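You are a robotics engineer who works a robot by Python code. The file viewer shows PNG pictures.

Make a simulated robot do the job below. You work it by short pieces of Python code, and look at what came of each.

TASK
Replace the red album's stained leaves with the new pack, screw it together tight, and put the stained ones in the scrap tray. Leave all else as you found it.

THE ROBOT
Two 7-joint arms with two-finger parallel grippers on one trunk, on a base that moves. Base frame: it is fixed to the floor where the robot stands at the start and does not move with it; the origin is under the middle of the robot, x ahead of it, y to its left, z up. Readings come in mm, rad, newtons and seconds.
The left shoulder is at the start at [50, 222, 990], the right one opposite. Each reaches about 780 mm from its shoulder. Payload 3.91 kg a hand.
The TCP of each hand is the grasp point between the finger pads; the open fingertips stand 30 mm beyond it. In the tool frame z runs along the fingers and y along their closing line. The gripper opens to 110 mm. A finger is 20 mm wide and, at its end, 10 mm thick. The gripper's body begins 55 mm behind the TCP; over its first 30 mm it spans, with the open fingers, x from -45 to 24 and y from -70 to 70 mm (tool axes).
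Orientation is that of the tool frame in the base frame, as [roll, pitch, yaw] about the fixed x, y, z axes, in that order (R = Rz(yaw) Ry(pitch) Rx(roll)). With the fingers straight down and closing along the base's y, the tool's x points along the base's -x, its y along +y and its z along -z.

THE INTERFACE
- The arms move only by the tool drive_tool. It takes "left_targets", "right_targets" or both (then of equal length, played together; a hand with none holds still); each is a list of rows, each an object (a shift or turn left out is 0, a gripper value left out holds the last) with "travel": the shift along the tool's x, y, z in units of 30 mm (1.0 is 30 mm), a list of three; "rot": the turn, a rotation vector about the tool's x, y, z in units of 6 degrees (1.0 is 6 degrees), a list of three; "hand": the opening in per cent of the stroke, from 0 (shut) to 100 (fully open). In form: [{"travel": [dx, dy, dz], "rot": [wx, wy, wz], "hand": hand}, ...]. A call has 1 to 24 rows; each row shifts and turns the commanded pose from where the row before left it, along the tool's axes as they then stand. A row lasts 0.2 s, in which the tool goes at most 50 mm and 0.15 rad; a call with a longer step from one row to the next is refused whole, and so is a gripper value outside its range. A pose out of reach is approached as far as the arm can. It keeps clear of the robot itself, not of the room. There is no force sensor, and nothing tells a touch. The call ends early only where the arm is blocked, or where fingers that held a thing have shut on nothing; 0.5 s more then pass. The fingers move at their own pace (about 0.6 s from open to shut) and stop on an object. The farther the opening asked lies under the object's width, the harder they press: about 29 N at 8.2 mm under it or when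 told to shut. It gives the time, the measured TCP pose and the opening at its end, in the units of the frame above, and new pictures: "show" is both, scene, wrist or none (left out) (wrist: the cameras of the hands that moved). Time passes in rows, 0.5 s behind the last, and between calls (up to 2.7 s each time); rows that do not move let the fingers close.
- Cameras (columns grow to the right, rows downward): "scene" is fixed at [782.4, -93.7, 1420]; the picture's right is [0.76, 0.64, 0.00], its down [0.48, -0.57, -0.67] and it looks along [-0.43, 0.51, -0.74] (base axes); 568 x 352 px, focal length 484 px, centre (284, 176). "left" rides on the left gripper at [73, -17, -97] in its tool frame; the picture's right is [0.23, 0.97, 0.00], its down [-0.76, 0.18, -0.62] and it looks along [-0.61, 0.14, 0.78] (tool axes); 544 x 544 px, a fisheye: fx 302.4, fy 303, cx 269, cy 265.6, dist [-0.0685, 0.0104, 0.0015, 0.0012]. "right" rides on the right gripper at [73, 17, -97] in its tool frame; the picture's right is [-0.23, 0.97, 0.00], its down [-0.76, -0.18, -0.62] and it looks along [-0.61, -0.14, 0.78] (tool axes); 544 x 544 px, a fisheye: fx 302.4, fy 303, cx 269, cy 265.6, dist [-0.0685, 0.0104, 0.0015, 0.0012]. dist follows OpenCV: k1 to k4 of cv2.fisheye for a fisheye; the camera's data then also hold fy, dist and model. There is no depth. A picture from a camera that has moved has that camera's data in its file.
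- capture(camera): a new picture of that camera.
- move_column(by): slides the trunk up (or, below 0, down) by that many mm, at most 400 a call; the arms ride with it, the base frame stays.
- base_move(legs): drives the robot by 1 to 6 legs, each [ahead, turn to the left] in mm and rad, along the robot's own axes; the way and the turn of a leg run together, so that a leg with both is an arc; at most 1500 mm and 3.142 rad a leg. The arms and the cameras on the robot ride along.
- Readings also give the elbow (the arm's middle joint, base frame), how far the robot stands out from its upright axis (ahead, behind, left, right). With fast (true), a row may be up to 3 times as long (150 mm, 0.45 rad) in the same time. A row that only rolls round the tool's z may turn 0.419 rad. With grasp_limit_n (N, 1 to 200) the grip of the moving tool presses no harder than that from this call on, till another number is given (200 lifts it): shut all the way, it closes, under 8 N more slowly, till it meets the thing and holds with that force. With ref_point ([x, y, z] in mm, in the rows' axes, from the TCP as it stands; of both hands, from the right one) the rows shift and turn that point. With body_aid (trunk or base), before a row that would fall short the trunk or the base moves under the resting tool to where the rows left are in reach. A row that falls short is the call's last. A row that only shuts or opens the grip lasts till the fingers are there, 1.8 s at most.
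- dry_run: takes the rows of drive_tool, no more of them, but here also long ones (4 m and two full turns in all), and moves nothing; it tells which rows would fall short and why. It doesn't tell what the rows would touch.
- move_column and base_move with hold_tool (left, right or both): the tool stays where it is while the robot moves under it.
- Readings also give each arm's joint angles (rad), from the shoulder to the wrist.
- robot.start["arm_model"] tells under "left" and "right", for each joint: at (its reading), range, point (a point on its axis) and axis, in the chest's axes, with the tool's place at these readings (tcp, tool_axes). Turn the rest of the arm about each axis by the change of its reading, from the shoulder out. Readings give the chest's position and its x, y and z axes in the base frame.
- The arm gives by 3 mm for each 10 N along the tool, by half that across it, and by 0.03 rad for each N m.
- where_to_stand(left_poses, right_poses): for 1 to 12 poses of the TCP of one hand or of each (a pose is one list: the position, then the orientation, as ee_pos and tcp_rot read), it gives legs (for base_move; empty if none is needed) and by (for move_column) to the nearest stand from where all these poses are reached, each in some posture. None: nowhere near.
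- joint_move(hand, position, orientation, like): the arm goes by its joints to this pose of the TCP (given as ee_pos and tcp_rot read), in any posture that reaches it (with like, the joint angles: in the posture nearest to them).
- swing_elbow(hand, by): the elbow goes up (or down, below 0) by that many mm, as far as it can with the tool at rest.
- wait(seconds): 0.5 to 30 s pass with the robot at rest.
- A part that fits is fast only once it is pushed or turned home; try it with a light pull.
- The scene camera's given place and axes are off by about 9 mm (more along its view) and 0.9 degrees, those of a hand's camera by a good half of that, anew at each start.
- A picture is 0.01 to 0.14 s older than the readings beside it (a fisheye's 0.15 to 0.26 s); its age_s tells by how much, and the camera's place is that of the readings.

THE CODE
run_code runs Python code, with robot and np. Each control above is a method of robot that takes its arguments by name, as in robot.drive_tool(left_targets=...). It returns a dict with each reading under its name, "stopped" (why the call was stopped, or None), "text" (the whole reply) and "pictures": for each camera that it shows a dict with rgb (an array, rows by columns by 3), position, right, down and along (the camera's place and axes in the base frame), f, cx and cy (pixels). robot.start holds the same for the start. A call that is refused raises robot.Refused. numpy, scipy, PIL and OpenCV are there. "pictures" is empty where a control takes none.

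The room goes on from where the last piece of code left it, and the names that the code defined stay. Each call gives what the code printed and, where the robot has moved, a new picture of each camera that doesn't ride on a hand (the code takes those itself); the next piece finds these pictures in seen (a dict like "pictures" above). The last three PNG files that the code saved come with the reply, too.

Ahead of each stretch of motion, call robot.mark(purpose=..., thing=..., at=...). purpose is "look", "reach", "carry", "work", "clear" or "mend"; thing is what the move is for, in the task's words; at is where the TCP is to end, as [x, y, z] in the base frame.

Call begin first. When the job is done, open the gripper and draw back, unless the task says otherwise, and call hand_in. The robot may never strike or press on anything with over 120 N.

Request:
begin()

```text
The code runs in /workdir/runs/start0.
clock: 0.0
left_ee_pos: [325.9, 351.6, 970.3]
left_tcp_rot: [-3.14, 0.001, -3.141]
left_grip_width: 110.0
left_joint angles: [2.098, 1.358, -1.539, 2.007, 1.927, -2.011, 0.733]
left_elbow: [120.1, 508.7, 1030.6]
right_ee_pos: [400.1, 49.8, 903.2]
right_tcp_rot: [3.141, -0.001, -3.141]
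right_grip_width: 110.1
right_joint angles: [1.653, 0.075, -1.326, 1.504, -1.503, 1.826, -1.693]
right_elbow: [345.6, -223.5, 1018.2]
trunk travel left (down, up): [-232.0, 250.0]
robot x, y, heading: [0.5, -2.4, -0.0]
stands out: [446.0, 293.0, 571.0, 293.0]
chest position: [-1.1, -0.4, 989.0]
chest axes: [[1.0, 0.0, 0.0], [0.0, 1.0, 0.0], [0.0, 0.0, 1.0]]
at 0 s; pictures: scene
```

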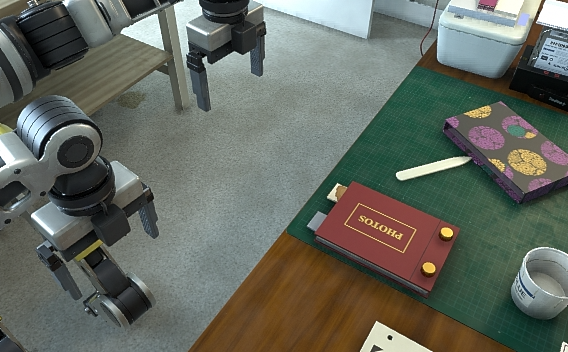

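```python
from PIL import Image
import json
print({k:(v if k not in('pictures',) else list(v.keys())) for k,v in robot.start.items()})
P={}
for c in ['scene','left','right']:
    r=robot.capture(camera=c)
    p=r['pictures'][c]; P[c]=p
    print(c,{k:v for k,v in p.items() if k!='rgb'})
    im=Image.fromarray(p['rgb']); im=im.resize((im.width*2,im.height*2),Image.LANCZOS); im.save(f'{c}.png')
```

```text
{'stopped': None, 'text': 'clock: 0.0\nleft_ee_pos: [325.9, 351.6, 970.3]\nleft_tcp_rot: [-3.14, 0.001, -3.141]\nleft_grip_width: 110.0\nleft_joint angles: [2.098, 1.358, -1.539, 2.007, 1.927, -2.011, 0.733]\nleft_elbow: [120.1, 508.7, 1030.6]\nright_ee_pos: [400.1, 49.8, 903.2]\nright_tcp_rot: [3.141, -0.001, -3.141]\nright_grip_width: 110.1\nright_joint angles: [1.653, 0.075, -1.326, 1.504, -1.503, 1.826, -1.693]\nright_elbow: [345.6, -223.5, 1018.2]\ntrunk travel left (down, up): [-232.0, 250.0]\nrobot x, y, heading: [0.5, -2.4, -0.0]\nstands out: [446.0, 293.0, 571.0, 293.0]\nchest position: [-1.1, -0.4, 989.0]\nchest axes: [[1.0, 0.0, 0.0], [0.0, 1.0, 0.0], [0.0, 0.0, 1.0]]', 'clock': 0.0, 'left_ee_pos': [325.9, 351.6, 970.3], 'left_tcp_rot': [-3.14, 0.001, -3.141], 'left_grip_width': 110.0, 'left_joint angles': [2.098, 1.358, -1.539, 2.007, 1.927, -2.011, 0.733], 'left_elbow': [120.1, 508.7, 1030.6], 'right_ee_pos': [400.1, 49.8, 903.2], 'right_tcp_rot': [3.141, -0.001, -3.141], 'right_grip_width': 110.1, 'right_joint angles': [1.653, 0.075, -1.326, 1.504, -1.503, 1.826, -1.693], 'right_elbow': [345.6, -223.5, 1018.2], 'trunk travel left (down, up)': [-232.0, 250.0], 'robot x, y, heading': [0.5, -2.4, -0.0], 'stands out': [446.0, 293.0, 571.0, 293.0], 'chest position': [-1.1, -0.4, 989.0], 'chest axes': [[1.0, 0.0, 0.0], [0.0, 1.0, 0.0], [0.0, 0.0, 1.0]], 'pictures':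 ['scene', 'right', 'left'], 'arm_model': {'left': {'at': [2.09806, 1.35752, -1.53886, 2.00765, 1.92772, -2.0101, 0.73269], 'range': [[-1.15192, 2.96706], [-0.40143, 2.56563], [-2.56563, 2.56563], [0.03491, 2.51327], [-2.86234, 2.86234], [-2.00713, 2.00713], [-3.00197, 3.00197]], 'point': [[50.0, 157.8, 0.0], [50.0, 222.2, 0.0], [66.3, 309.5, 9.5], [121.0, 508.9, 42.1], [193.3, 469.0, 87.6], [325.1, 350.5, 170.9], [325.1, 350.5, 115.9]], 'axis': [[0.0, -1.0, 0.0], [-0.5032, 0.0, 0.8642], [-0.1829, -0.9773, -0.1065], [0.5298, -0.0068, -0.8481], [-0.673, 0.6052, -0.4252], [-0.6687, -0.7435, 0.0001], [0.0001, 0.0001, 1.0]], 'slides': [False, False, False, False, False, False, False], 'tcp': [325.1, 350.5, -19.1], 'tool_axes': [[-1.0, -0.0002, 0.0001], [-0.0002, 1.0, -0.0001], [-0.0001, -0.0001, -1.0]]}, 'right': {'at': [1.65318, 0.07487, -1.3268, 1.50482, -1.50273, 1.82509, -1.69297], 'range': [[-1.15192, 2.96706], [-0.40143, 2.56563], [-2.56563, 2.56563], [0.03491, 2.51327], [-2.86234, 2.86234], [-2.00713, 2.00713], [-3.00197, 3.00197]], 'point': [[50.0, -157.8, 0.0], [50.0, -222.2, 0.0], [138.7, -228.9, 7.3], [346.8, -225.2, 29.4], [377.4, -139.4, 53.9], [400.5, 48.7, 103.1], [400.5, 48.7, 48.1]], 'axis': [[0.0, -1.0, 0.0], [0.0823, 0.0, -0.9966], [0.9938, -0.0749, 0.0821], [-0.0979, -0.2409, 0.9656], [0.1179, 0.9606, 0.2516], [-0.9926, 0.1217, 0.0002], [-0.0001, 0.0001, -1.0]], 'slides': [False, False, False, False, False, False, False], 'tcp': [400.5, 48.7, -86.9], 'tool_axes': [[-1.0, 0.0, 0.0001], [0.0, 1.0, 0.0001], [-0.0001, 0.0001, -1.0]]}}}
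scene {'position': array([ 782.4,  -93.7, 1420. ]), 'right': array([0.7643, 0.6449, 0.    ]), 'down': array([ 0.477 , -0.5653, -0.673 ]), 'along': array([-0.434 ,  0.5144, -0.7396]), 'f': 483.6, 'cx': 284.0, 'cy': 176.0, 'age_s': 0.088}
left {'position': array([ 250.9,  333.1, 1067.4]), 'right': array([-2.270e-01,  9.739e-01,  7.000e-04]), 'down': array([0.7615, 0.1771, 0.6235]), 'along': array([ 0.6071,  0.1421, -0.7818]), 'f': 302.4, 'cx': 269.0, 'cy': 265.6, 'fy': 303.0, 'dist': array([-0.0685,  0.0104,  0.0015,  0.0012]), 'model': 'fisheye', 'age_s': 0.232}
right {'position': array([327.9,  65.3, 999.8]), 'right': array([0.2266, 0.974 , 0.0016]), 'down': array([ 0.7617, -0.1782,  0.623 ]), 'along': array([ 0.607 , -0.14  , -0.7823]), 'f': 302.4, 'cx': 269.0, 'cy': 265.6, 'fy': 303.0, 'dist': array([-0.0685,  0.0104,  0.0015,  0.0012]), 'model': 'fisheye', 'age_s': 0.167}
at 0 s; pictures: scene.png, left.png, right.png
```

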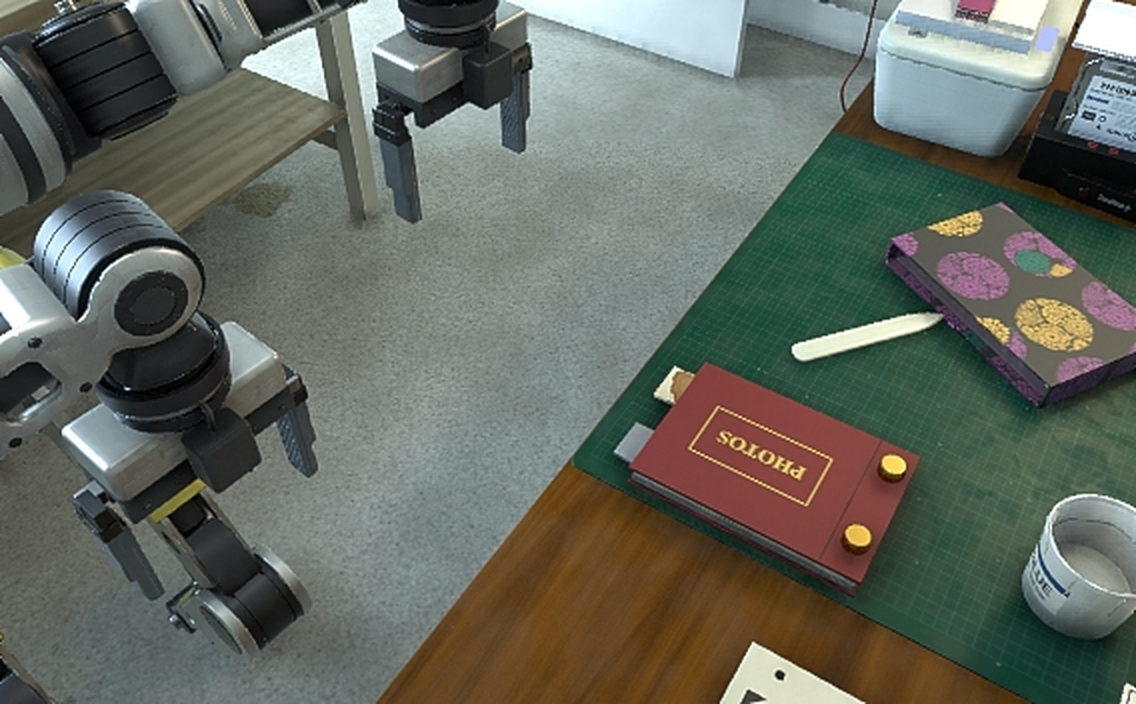

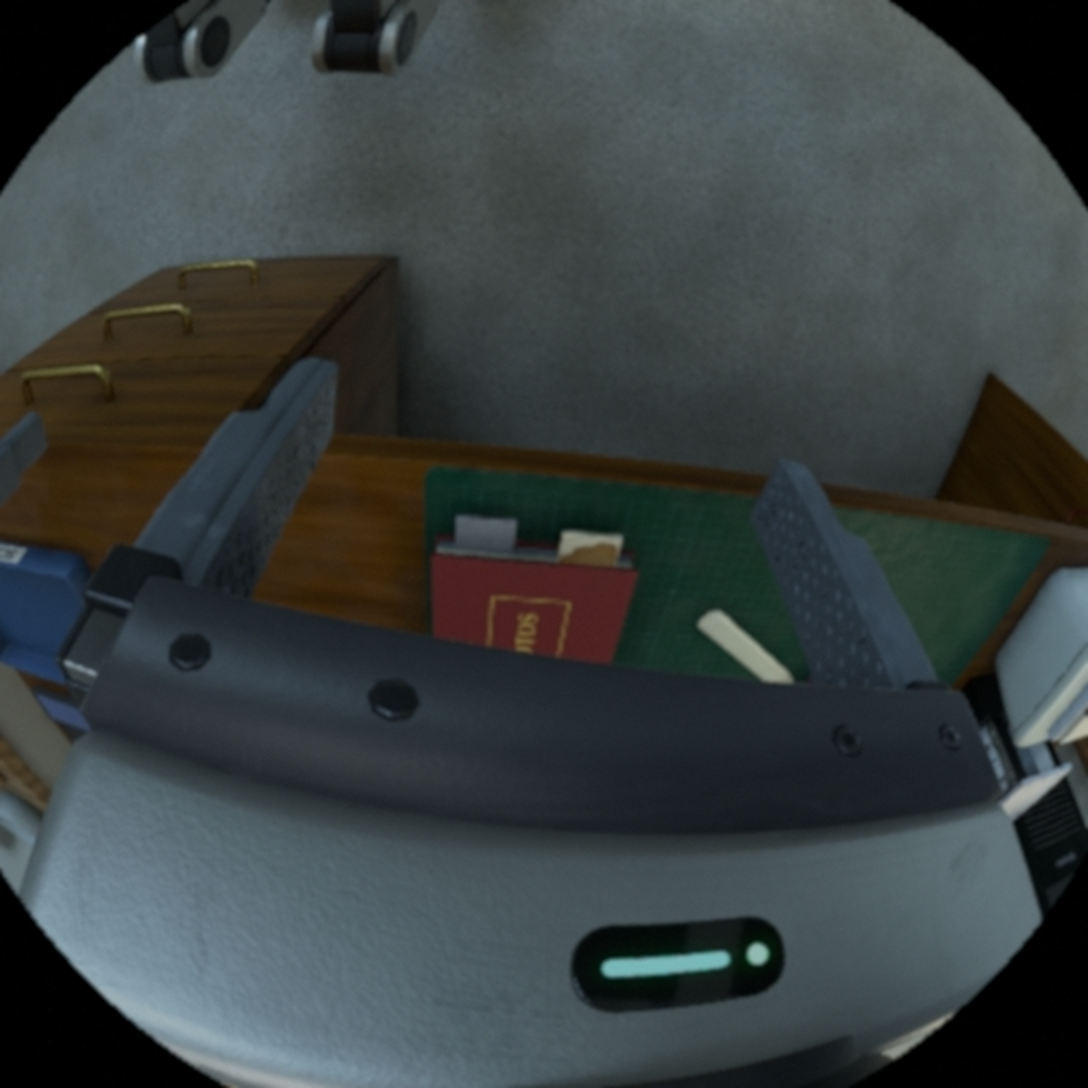

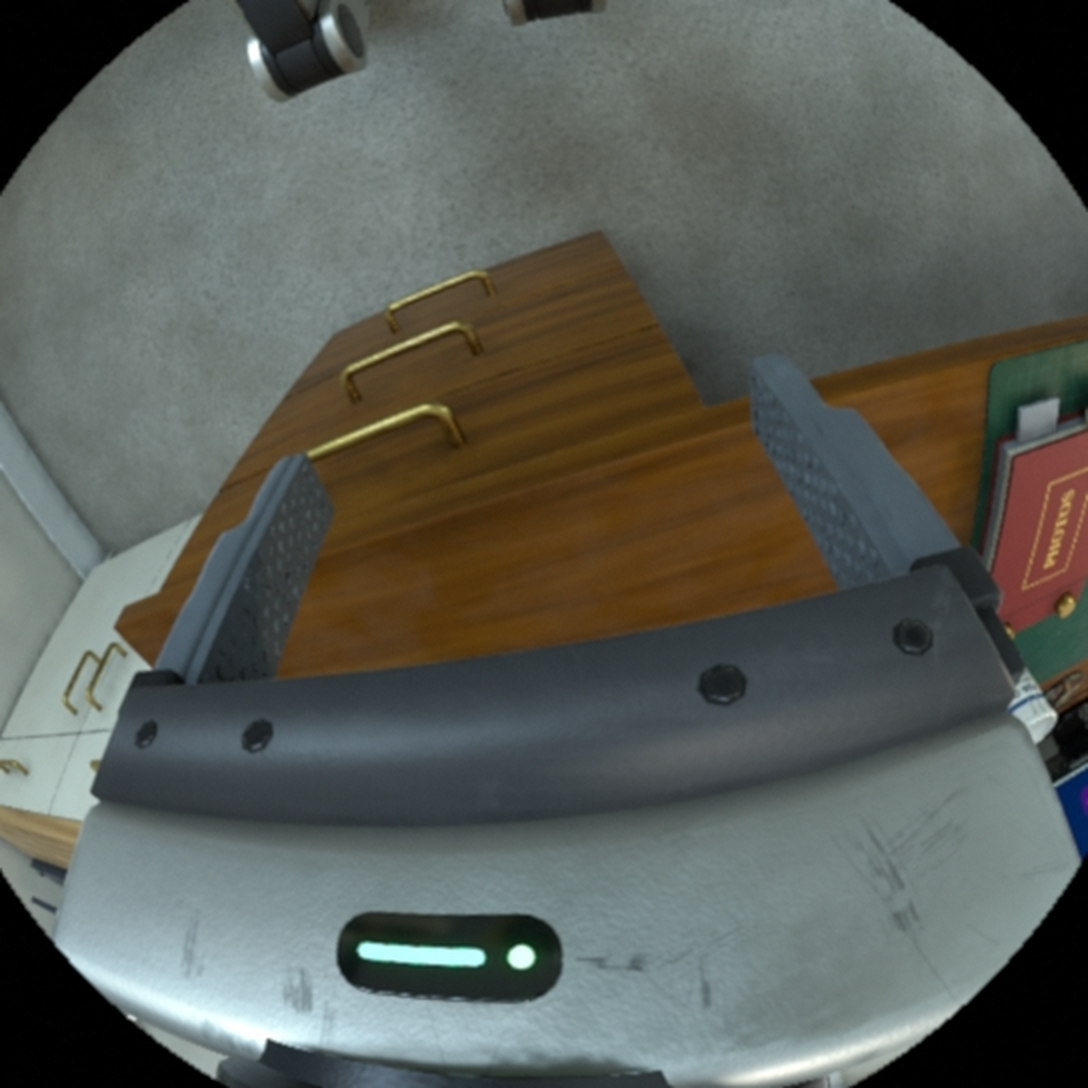

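```python
import cv2
from scipy.spatial.transform import Rotation as Rot
def ray(p,u,v):
    if p.get('model')=='fisheye':
        x=(u-p['cx'])/p['f']; y=(v-p['cy'])/p['fy']
        td=np.hypot(x,y); k=p['dist']; t=td
        for _ in range(30):
            f=t*(1+k[0]*t**2+k[1]*t**4+k[2]*t**6+k[3]*t**8)-td
            df=1+3*k[0]*t**2+5*k[1]*t**4+7*k[2]*t**6+9*k[3]*t**8
            t-=f/df
        s=np.sin(t)/max(td,1e-9)
        d=np.array([x*s,y*s,np.cos(t)])
    else:
        d=np.array([(u-p['cx'])/p['f'],(v-p['cy'])/p['f'],1.]); d/=np.linalg.norm(d)
    return np.array(p['position'],float), d[0]*np.array(p['right'])+d[1]*np.array(p['down'])+d[2]*np.array(p['along'])
def proj(p,X):
    X=np.atleast_2d(np.array(X,float))-p['position']
    x=X@p['right'];y=X@p['down'];z=X@p['along']
    if p.get('model')=='fisheye':
        r=np.hypot(x,y); t=np.arctan2(r,z); k=p['dist']
        td=t*(1+k[0]*t**2+k[1]*t**4+k[2]*t**6+k[3]*t**8)
        r=np.maximum(r,1e-9)
        return np.stack([p['cx']+p['f']*td*x/r,p['cy']+p['fy']*td*y/r],-1)
    return np.stack([p['cx']+p['f']*x/z,p['cy']+p['f']*y/z],-1)
def onz(p,u,v,z):
    o,d=ray(p,u,v); return o+d*(z-o[2])/d[2]
def tri(obs):
    A=np.zeros((3,3));b=np.zeros(3);R=[]
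    for p,u,v in obs:
        o,d=ray(p,u,v);d=d/np.linalg.norm(d);M=np.eye(3)-np.outer(d,d);A+=M;b+=M@o;R.append((o,M))
    X=np.linalg.solve(A,b)
    return X,[float(np.linalg.norm(M@(X-o))) for o,M in R]
def crop(p,u0,v0,u1,v1,s,name,grid=10,gain=1.0):
    a=p['rgb'][v0:v1,u0:u1].astype(np.float32)*gain
    a=np.clip(cv2.resize(a,None,fx=s,fy=s,interpolation=cv2.INTER_CUBIC),0,255).astype(np.uint8)
    a=np.ascontiguousarray(a)
    if grid:
        for u in range(-(-u0//grid)*grid,u1,grid):
            x=int((u-u0+.5)*s); cv2.line(a,(x,0),(x,8),(255,255,0),1); cv2.putText(a,str(u),(x-12,20),0,0.38,(255,255,0),1)
        for v in range(-(-v0//grid)*grid,v1,grid):
            y=int((v-v0+.5)*s); cv2.line(a,(0,y),(8,y),(255,255,0),1); cv2.putText(a,str(v),(10,y+4),0,0.38,(255,255,0),1)
    Image.fromarray(a).save(name)
np.set_printoptions(precision=3,suppress=True)
crop(P['scene'],295,170,475,310,6,'a.png')
crop(P['left'],200,220,340,340,7,'b.png',gain=1.5)
crop(P['left'],0,200,120,460,4,'c.png',gain=1.5,grid=20)
```

```text
at 0 s; pictures: a.png, b.png, c.png
```

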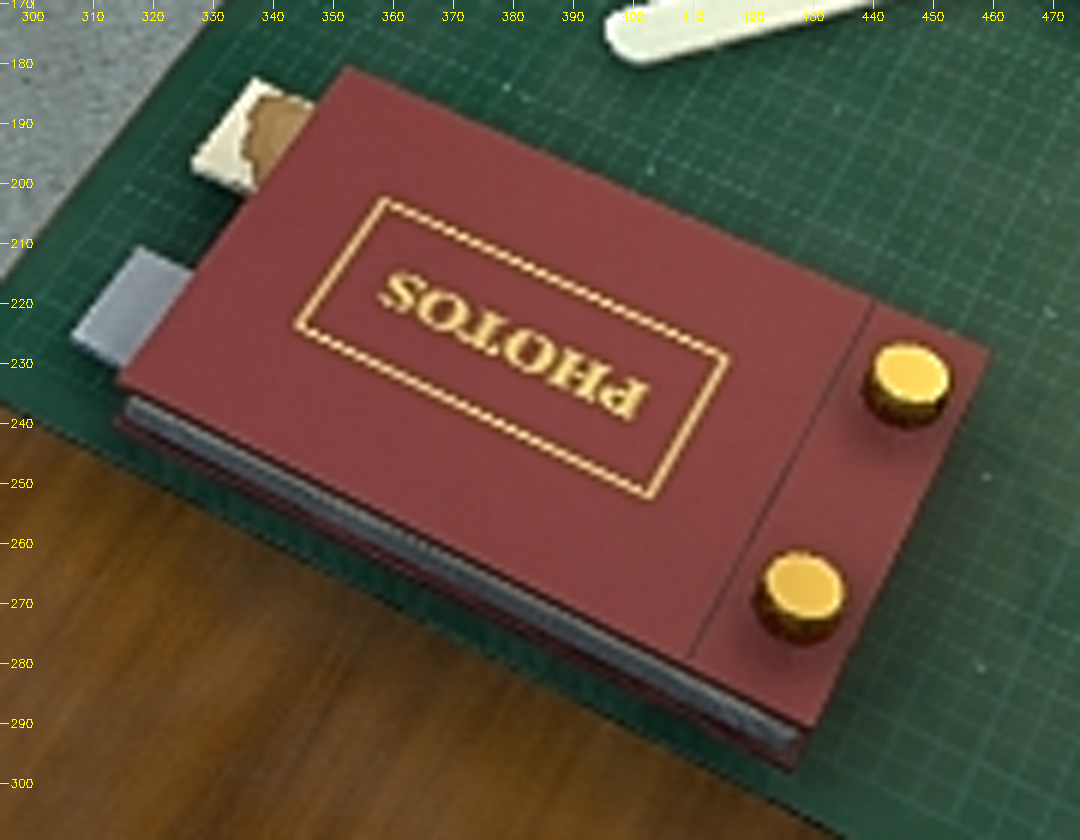

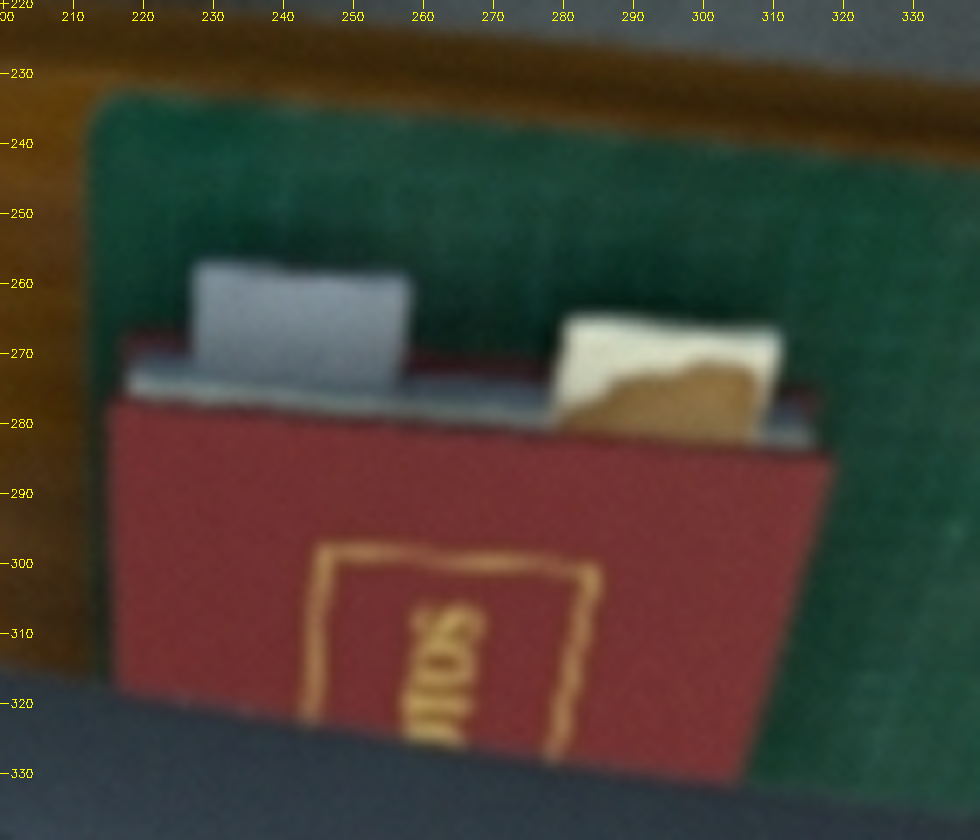

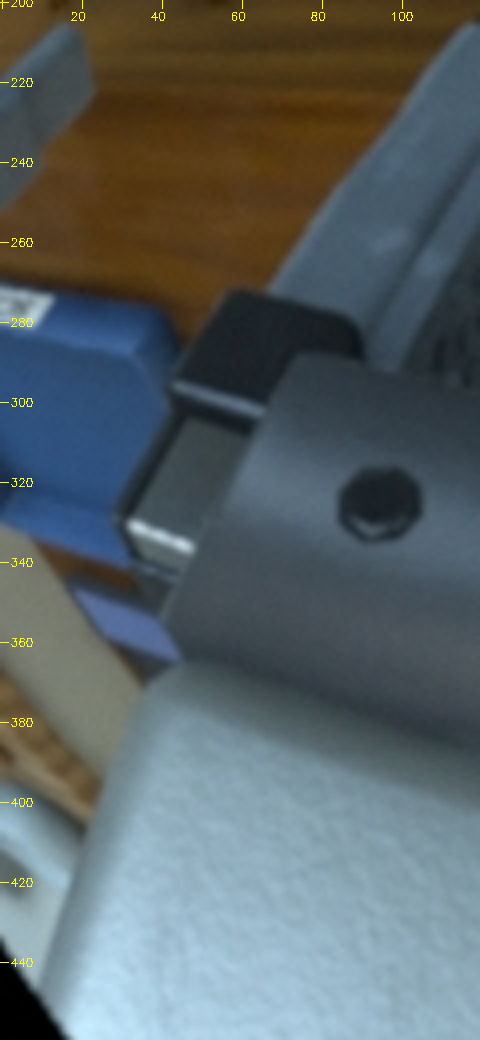

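```python
S,L,Rr=P['scene'],P['left'],P['right']
print('cover near right',tri([(S,314,232.5),(L,215,277)]))
print('cover near left',tri([(S,352.5,180.3),(L,319,285)]))
print('gold near r',tri([(S,344,223.5),(L,245.5,298)]))
print('gold near l',tri([(S,358.3,203),(L,284.5,301)]))
print('grey tab r',tri([(S,306.3,225),(L,227.5,257)]))
print('grey tab l',tri([(S,317.5,210.5),(L,258.3,259)]))
print('st tab r',tri([(S,326.5,196),(L,280.3,265)]))
print('st tab l',tri([(S,337,182.3),(L,311.3,267)]))
print('mat corner',tri([(S,285,232),(L,212,232)]))
crop(Rr,470,170,544,340,6,'a.png',gain=1.5)
crop(S,340,290,568,352,5,'b.png')
```

```text
cover near right (array([518.261, 312.562, 759.087]), [11.258531771763575, 11.258531771763744])
cover near left (array([498.334, 451.799, 761.067]), [11.747723961673207, 11.747723961673238])
gold near r (array([545.336, 359.625, 761.009]), [11.168856294543998, 11.168856294543868])
gold near l (array([537.674, 413.668, 761.388]), [11.876560299393907, 11.876560299393764])
grey tab r (array([492.461, 324.773, 744.603]), [10.935492846757072, 10.935492846757121])
grey tab l (array([486.723, 364.803, 743.552]), [11.806005142129088, 11.806005142129267])
st tab r (array([482.596, 394.215, 753.94 ]), [10.940075970259393, 10.940075970259368])
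st tab l (array([476.599, 434.591, 753.55 ]), [11.457496817245014, 11.457496817244976])
mat corner (array([467.724, 297.905, 729.177]), [11.317637415567486, 11.317637415567532])
at 0 s; pictures: a.png, b.png
```

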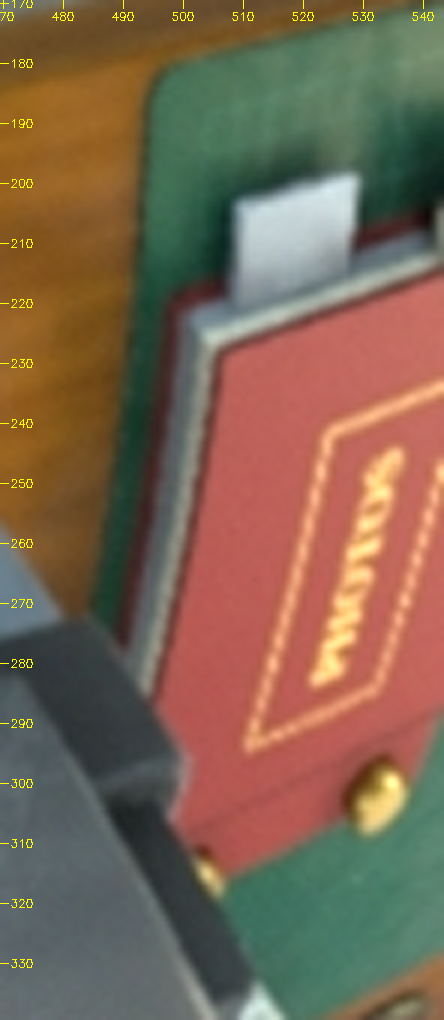

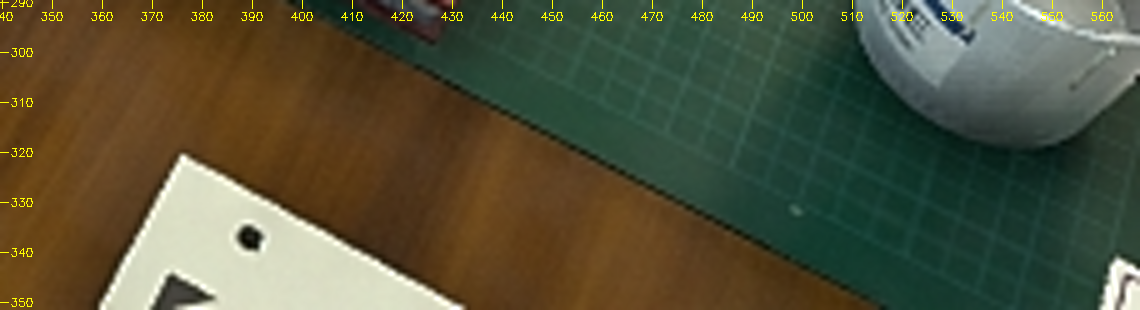

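```python
def ortho(p,x0,x1,y0,y1,z,s=1.0,name=None,grid=50,gain=1.0,lines=False):
    # picture: up = +x, left = +y
    W=int((y1-y0)*s);H=int((x1-x0)*s)
    yy=y1-(np.arange(W)+.5)/s; xx=x1-(np.arange(H)+.5)/s
    X,Y=np.meshgrid(xx,yy,indexing='ij')
    Pw=np.stack([X,Y,np.full_like(X,z)],-1).reshape(-1,3)
    uv=proj(p,Pw).reshape(H,W,2).astype(np.float32)
    a=cv2.remap(p['rgb'],uv[...,0],uv[...,1],cv2.INTER_CUBIC)
    a=np.ascontiguousarray(np.clip(a.astype(np.float32)*gain,0,255).astype(np.uint8))
    if grid:
        for x in range(int(np.ceil(x0/grid)*grid),int(x1)+1,grid):
            r=int((x1-x)*s); cv2.line(a,(0,r),(W if lines else 8,r),(255,255,0),1); cv2.putText(a,str(x),(10,r+4),0,0.4,(255,255,0),1)
        for y in range(int(np.ceil(y0/grid)*grid),int(y1)+1,grid):
            c=int((y1-y)*s); cv2.line(a,(c,0),(c,H if lines else 8),(255,255,0),1); cv2.putText(a,str(y),(c-12,20),0,0.4,(255,255,0),1)
    if name: Image.fromarray(a).save(name)
    return a
print(tri([(Rr,505.5,228.5),(L,215,277)]))
print(tri([(Rr,508.5,202.7),(L,227.5,257)]))
print(tri([(Rr,529,198.3),(L,258.3,259)]))
print(tri([(Rr,524,241.5),(L,245.5,298)]))
print(tri([(Rr,494.3,180.5),(L,212,232)]))
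for n,p in P.items(): ortho(p,300,1200,-500,900,735,0.8,n+'_o.png',grid=100,gain=1.0 if n=='scene' else 1.4)
```

```text
(array([527.067, 321.846, 756.972]), [0.8424663109579597, 0.8424663109578363])
(array([500.38 , 333.926, 741.649]), [1.368865026762352, 1.3688650267624936])
(array([495.054, 375.416, 743.13 ]), [0.11644744334461955, 0.11644744334457899])
(array([554.487, 369.64 , 758.916]), [1.076181798592479, 1.0761817985923139])
(array([471.012, 307.533, 733.478]), [0.893844622895002, 0.8938446228950372])
at 0 s; pictures: scene_o.png, left_o.png, right_o.png
```

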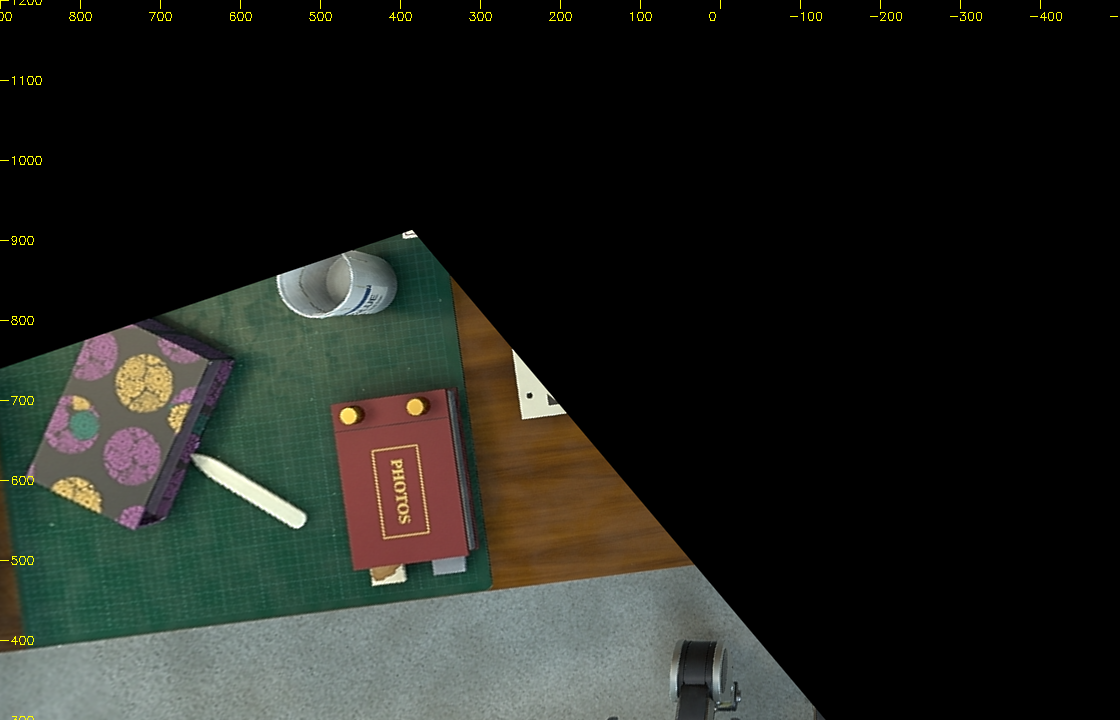

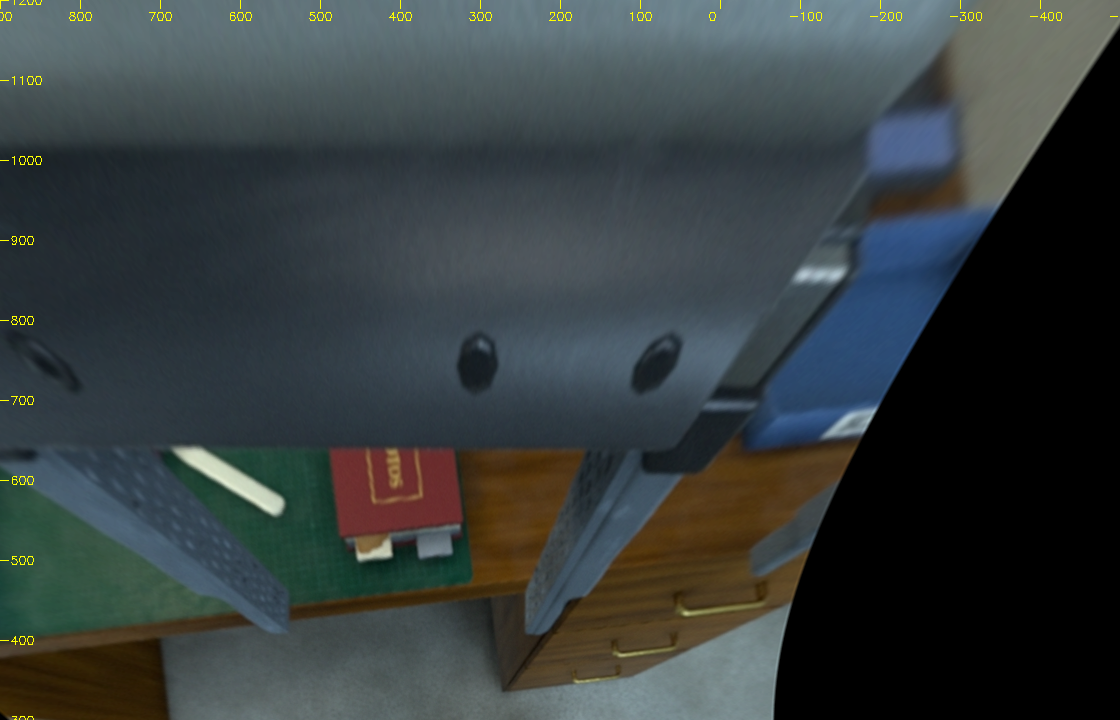

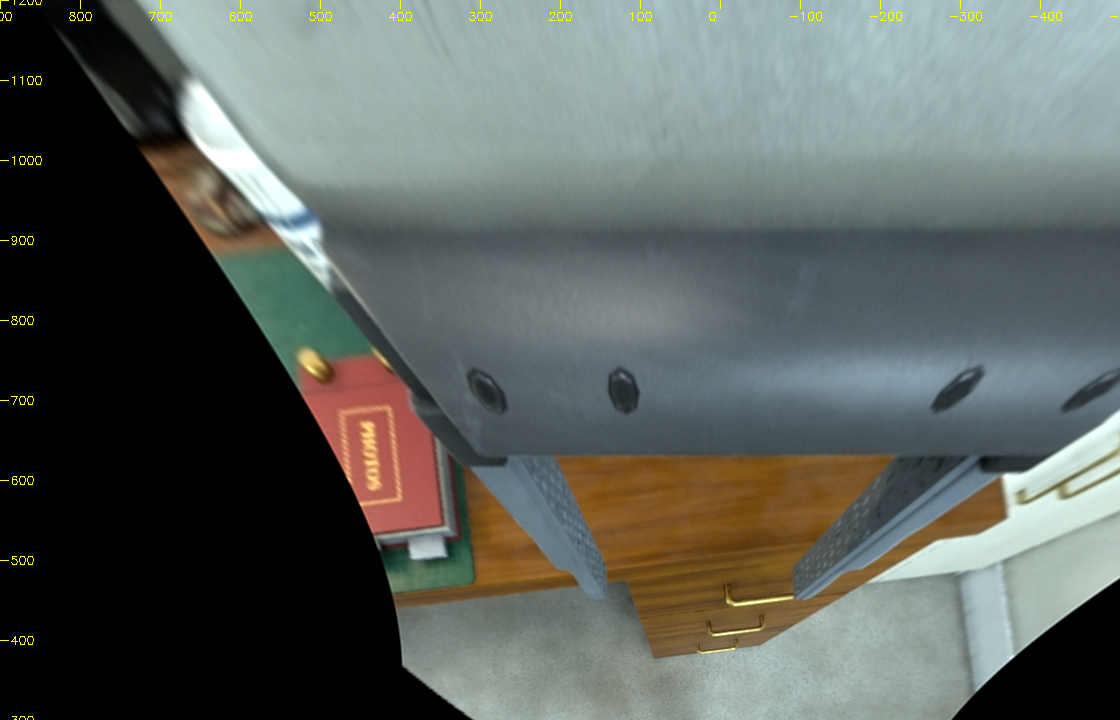

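```python
print('pedestal bottom corner',tri([(L,198.5,128.5),(Rr,300,116)]))
print('ped right bottom',onz(Rr,168,166,0))
print('left panel bottom',onz(L,495,186,0))
print('handle top',tri([(L,53,186),(Rr,221,206)]),tri([(L,12,188),(Rr,153,228)]))
print('wheel',tri([(L,90,25),(Rr,153,25)]),tri([(L,183,30),(Rr,277,6)]),tri([(L,183,22),(S,128,300)]))
for n,p in P.items(): ortho(p,-100,900,-500,1200,0,0.65,n+'_o.png',grid=100,gain=1.0 if n=='scene' else 1.6)
print(robot.where_to_stand(left_poses=[[715,388,790,np.pi,0,np.pi],[704,470,790,np.pi,0,np.pi]])['text'])
```

```text
pedestal bottom corner (array([526.723, 130.377, -29.538]), [4.403494749810225, 4.403494749810228])
ped right bottom [ 574.398 -364.409    0.   ]
left panel bottom [ 357.79  1474.729    0.   ]
handle top (array([500.686, -44.454, 620.508]), [0.952859036346355, 0.9528590363466433]) (array([ 488.77 , -135.792,  662.761]), [0.21796881998617207, 0.2179688199860655])
wheel (array([ 155.998, -128.382,  391.393]), [3.048134211825359, 3.0481342118253107]) (array([183.228, 115.436, 349.079]), [2.196836871341764, 2.196836871341745]) (array([149.975, 102.724, 364.726]), [15.597638317801701, 15.597638317801719])
legs: [[0.0, 0.785], [212.1, 0.0], [0.0, -1.047]]
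by: 0.0
at 0 s; pictures: scene, scene_o.png, left_o.png, right_o.png
```

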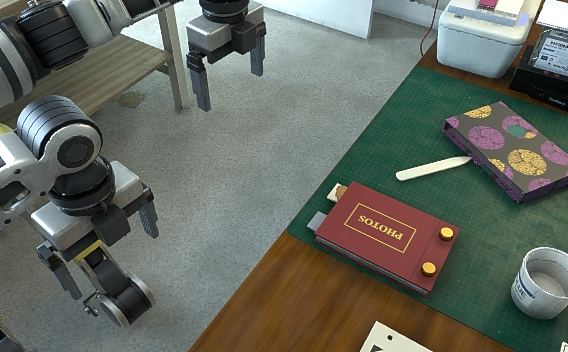

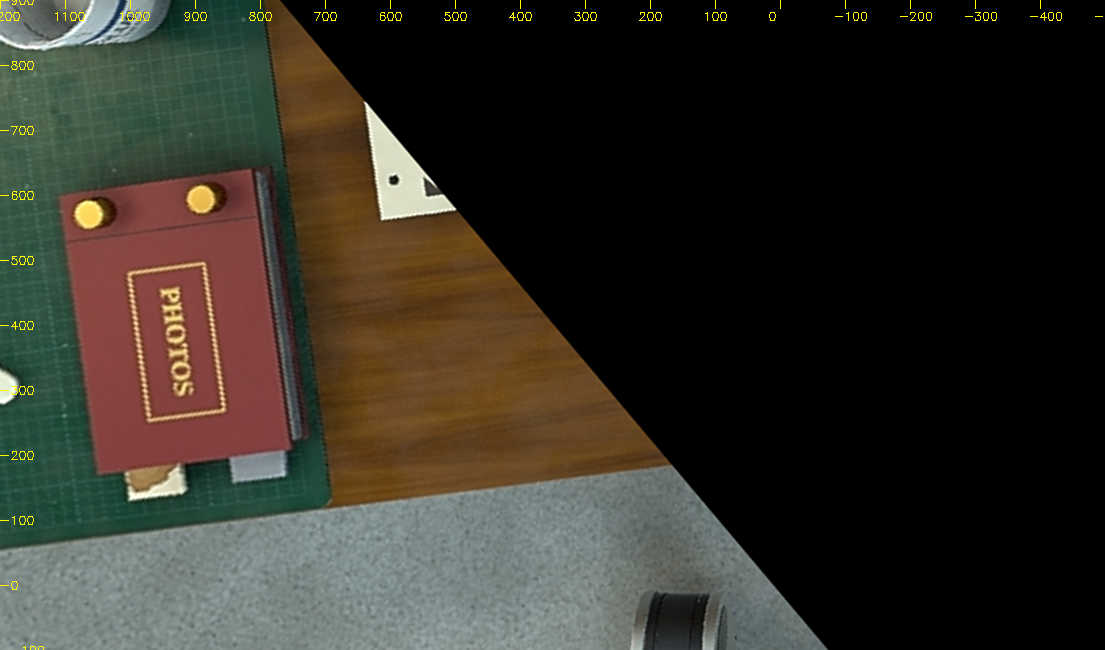

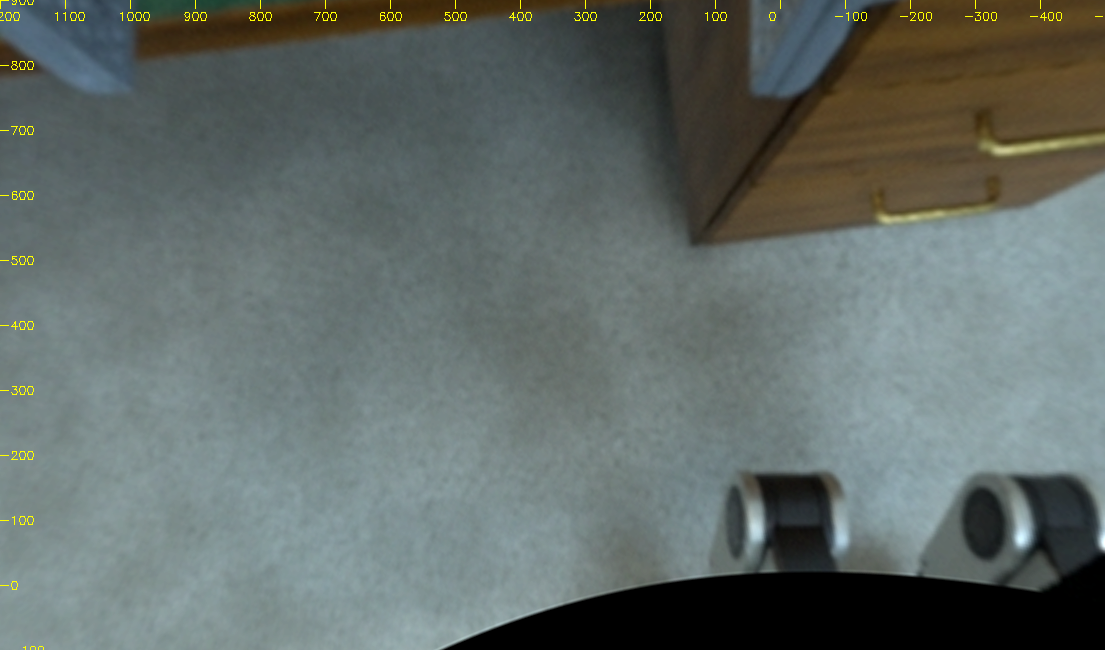

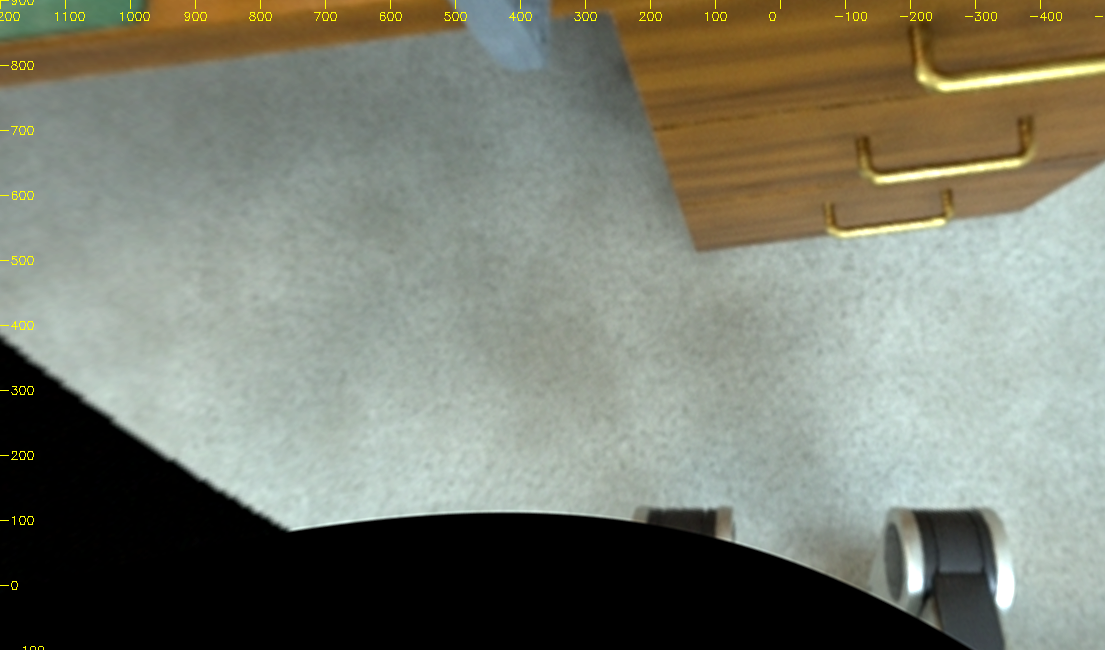

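```python
from scipy.optimize import least_squares
AM=robot.start['arm_model']
def fk(h,q,full=False):
    m=AM[h]; R=np.eye(3); t=np.zeros(3); pts=[]
    for i in range(7):
        a=np.array(m['axis'][i]);a=a/np.linalg.norm(a); p=np.array(m['point'][i])
        pts.append(R@p+t)
        Ri=Rot.from_rotvec(a*(q[i]-m['at'][i])).as_matrix()
        t=t+R@(p-Ri@p); R=R@Ri
    pos=R@np.array(m['tcp'])+t; Rt=R@np.array(m['tool_axes']).T
    return (pos,Rt,pts) if full else (pos,Rt)
def Rz(a): return Rot.from_euler('z',a).as_matrix()
RD=np.diag([-1.,1,-1])
def down(yaw_deg): return Rz(np.radians(yaw_deg))@RD
def ik(h,pos,R,chest,head,q0):
    pc=Rz(-head)@(np.array(pos,float)-chest); Rc=Rz(-head)@R
    rg=np.array(AM[h]['range']); q0=np.clip(q0,rg[:,0]+1e-3,rg[:,1]-1e-3)
    def f(q):
        p,Rq=fk(h,q); return np.r_[p-pc,300*Rot.from_matrix(Rq@Rc.T).as_rotvec(),0.5*(q-q0)]
    s=least_squares(f,q0,bounds=(rg[:,0],rg[:,1]))
    return s.x,np.linalg.norm(s.fun[:6])
qL=np.array(AM['left']['at']);qR=np.array(AM['right']['at'])
print(onz(S,180,108,0))
for st in [(190,230,0),(200,240,-0.05),(170,220,0)]:
    ch=np.array([st[0],st[1],990.]);print(st)
    for n,h,p,y in [('s1','left',[722,398,792],0),('s2','left',[711,478,792],0),('s1r','right',[722,398,792],0),('tab','right',[505,425,775],8),('new','right',[770,40,770],98),('tray','right',[690,-180,790],8)]:
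        q,e=ik(h,p,down(y),ch,st[2],qL if h=='left' else qR); print(' ',n,q,round(e,1))
```

```text
[-682.667  908.495    0.   ]
(190, 230, 0)
  s1 [ 1.628  0.538 -1.692  1.333  1.64  -1.493  0.789] 0.0
  s2 [ 1.639  0.743 -1.704  1.411  1.634 -1.493  0.663] 0.0
  s1r [ 1.553 -0.401 -1.571  0.537 -1.59   1.491 -2.203] 38.8
  tab [ 1.459 -0.379 -1.554  1.272 -1.687  1.595 -1.633] 0.0
  new [ 2.056  0.35  -2.566  1.845 -1.913  0.642 -3.002] 178.6
  tray [ 1.557  1.042 -1.584  1.32  -1.572  1.545 -3.002] 0.7
(200, 240, -0.05)
  s1 [ 1.634  0.624 -1.694  1.449  1.633 -1.491  0.869] 0.0
  s2 [ 1.649  0.836 -1.712  1.529  1.627 -1.49   0.737] 0.0
  s1r [ 1.552 -0.401 -1.571  0.61  -1.591  1.491 -2.18 ] 39.7
  tab [ 1.458 -0.4   -1.561  1.309 -1.685  1.596 -1.625] 0.0
  new [ 2.06   0.31  -2.566  1.848 -1.923  0.621 -3.002] 179.3
  tray [ 1.569  1.    -1.602  1.318 -1.571  1.536 -3.002] 5.5
(170, 220, 0)
  s1 [ 1.624  0.504 -1.694  1.213  1.649 -1.496  0.703] 0.0
  s2 [ 1.633  0.701 -1.704  1.288  1.643 -1.495  0.581] 0.0
  s1r [ 1.553 -0.401 -1.571  0.512 -1.592  1.46  -2.227] 56.3
  tab [ 1.483 -0.401 -1.571  1.171 -1.659  1.564 -1.709] 3.9
  new [ 2.039  0.322 -2.566  1.789 -1.911  0.615 -3.002] 185.6
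  tray [ 1.561  0.967 -1.59   1.24  -1.571  1.541 -3.002] 3.3
at 0 s; pictures: none, as the robot has not moved
```

```python
LOG=[]
def snap(c,tag=''):
    r=robot.capture(camera=c); p=dict(r['pictures'][c]); p['cam']=c; p['tag']=tag
    p['read']={k:v for k,v in r.items() if k not in('pictures','text')}
    LOG.append(p); p['i']=len(LOG)-1
    return p
def save(p,name,s=2,gain=1.0):
    a=np.clip(p['rgb'].astype(np.float32)*gain,0,255).astype(np.uint8)
    im=Image.fromarray(a); im.resize((int(im.width*s),int(im.height*s)),Image.LANCZOS).save(name)
S0=snap('scene','start');L0=snap('left','start');R0=snap('right','start')
print(L0['read'])
robot.mark(purpose='reach',thing='red album',at=[496,607,970])
r=robot.base_move(legs=[[0,0.983],[306,0],[0,-0.983]])
print(r['text'])
S1=snap('scene');L1=snap('left');R1=snap('right')
save(L1,'left.png',gain=1.3);save(R1,'right.png',gain=1.2)
```

```text
{'stopped': None, 'taken': ''}
clock: 7.1
left_ee_pos: [495.0, 598.2, 970.7]
left_tcp_rot: [-3.141, 0.0, 3.135]
left_grip_width: 110.0
left_joint angles: [2.094, 1.356, -1.536, 2.007, 1.927, -2.011, 0.735]
left_elbow: [288.7, 755.7, 1031.2]
right_ee_pos: [568.8, 296.2, 903.4]
right_tcp_rot: [-3.142, 0.001, 3.136]
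right_grip_width: 110.1
right_joint angles: [1.653, 0.075, -1.326, 1.504, -1.503, 1.824, -1.693]
right_elbow: [514.0, 23.0, 1016.0]
trunk travel left (down, up): [-232.0, 250.0]
robot x, y, heading: [168.2, 249.3, -0.005]
stands out: [446.0, 293.0, 571.0, 293.0]
chest position: [167.5, 249.7, 990.8]
chest axes: [[1.0, -0.0048, 0.0001], [0.0048, 1.0, -0.0002], [-0.0001, 0.0002, 1.0]]
at 7 s; pictures: scene, left.png, right.png
```

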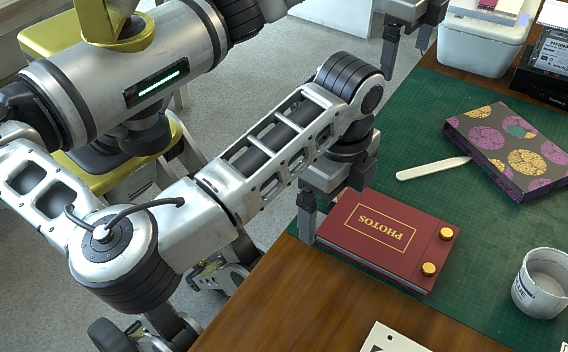

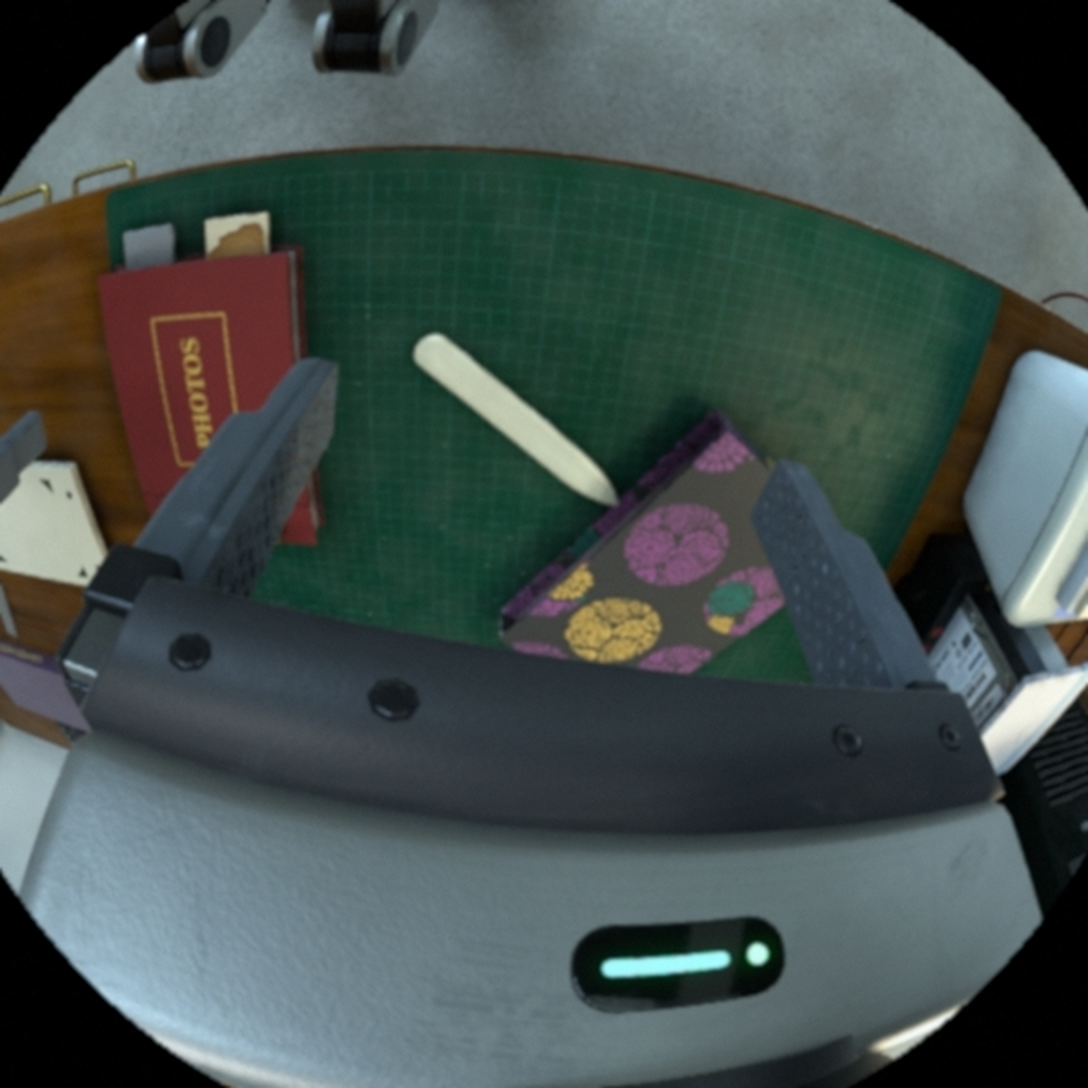

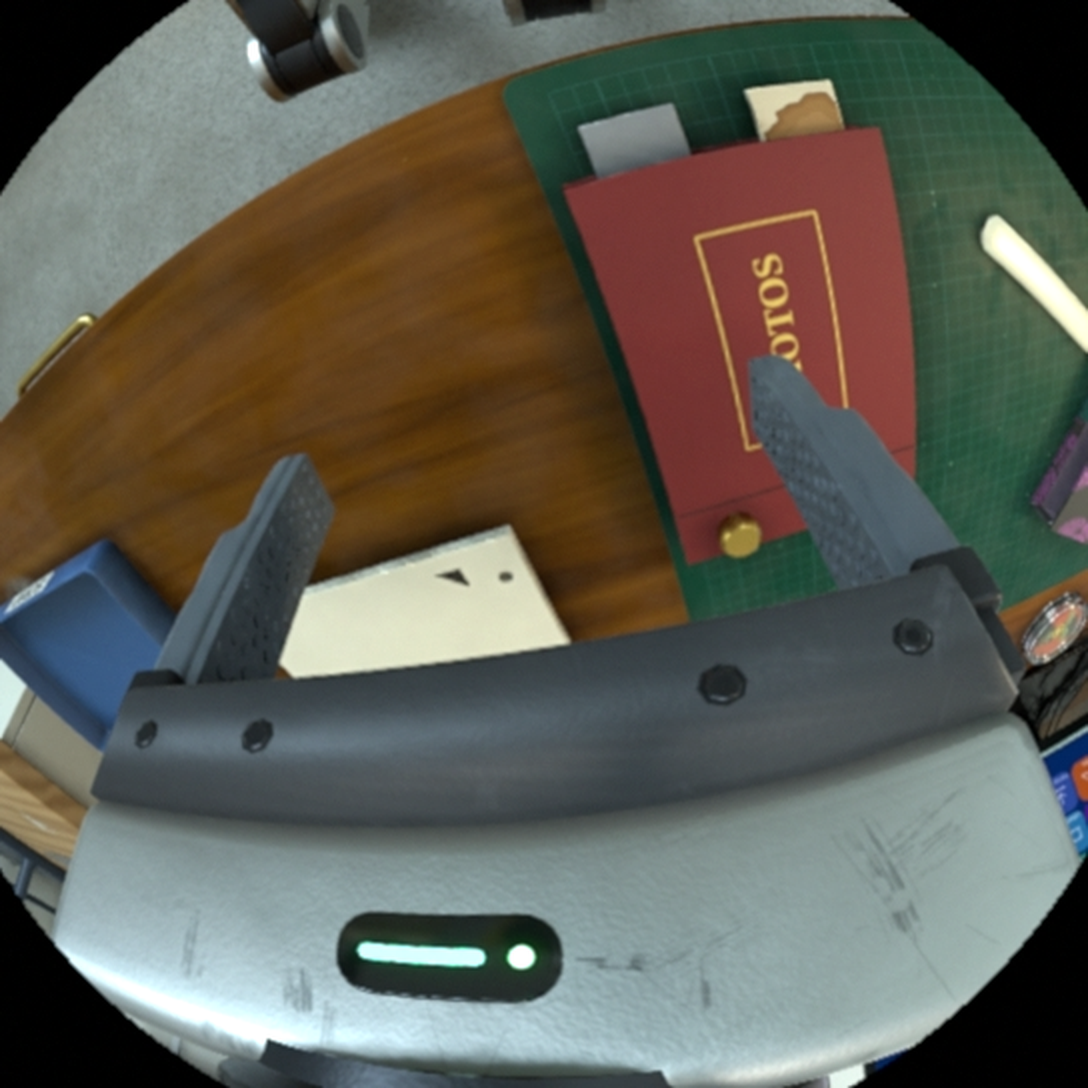

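```python
crop(R1,270,20,480,300,4,'a.png',gain=1.2,grid=20)
crop(L1,30,80,200,290,5,'b.png',gain=1.6,grid=20)
a=ortho(R1,400,1000,-400,700,740,1.0,gain=1.1); b=ortho(L1,400,1000,-400,700,740,1.0,gain=1.4)
Image.fromarray(np.vstack([a,b])).save('c.png')
```

```text
at 7 s; pictures: a.png, b.png, c.png
```

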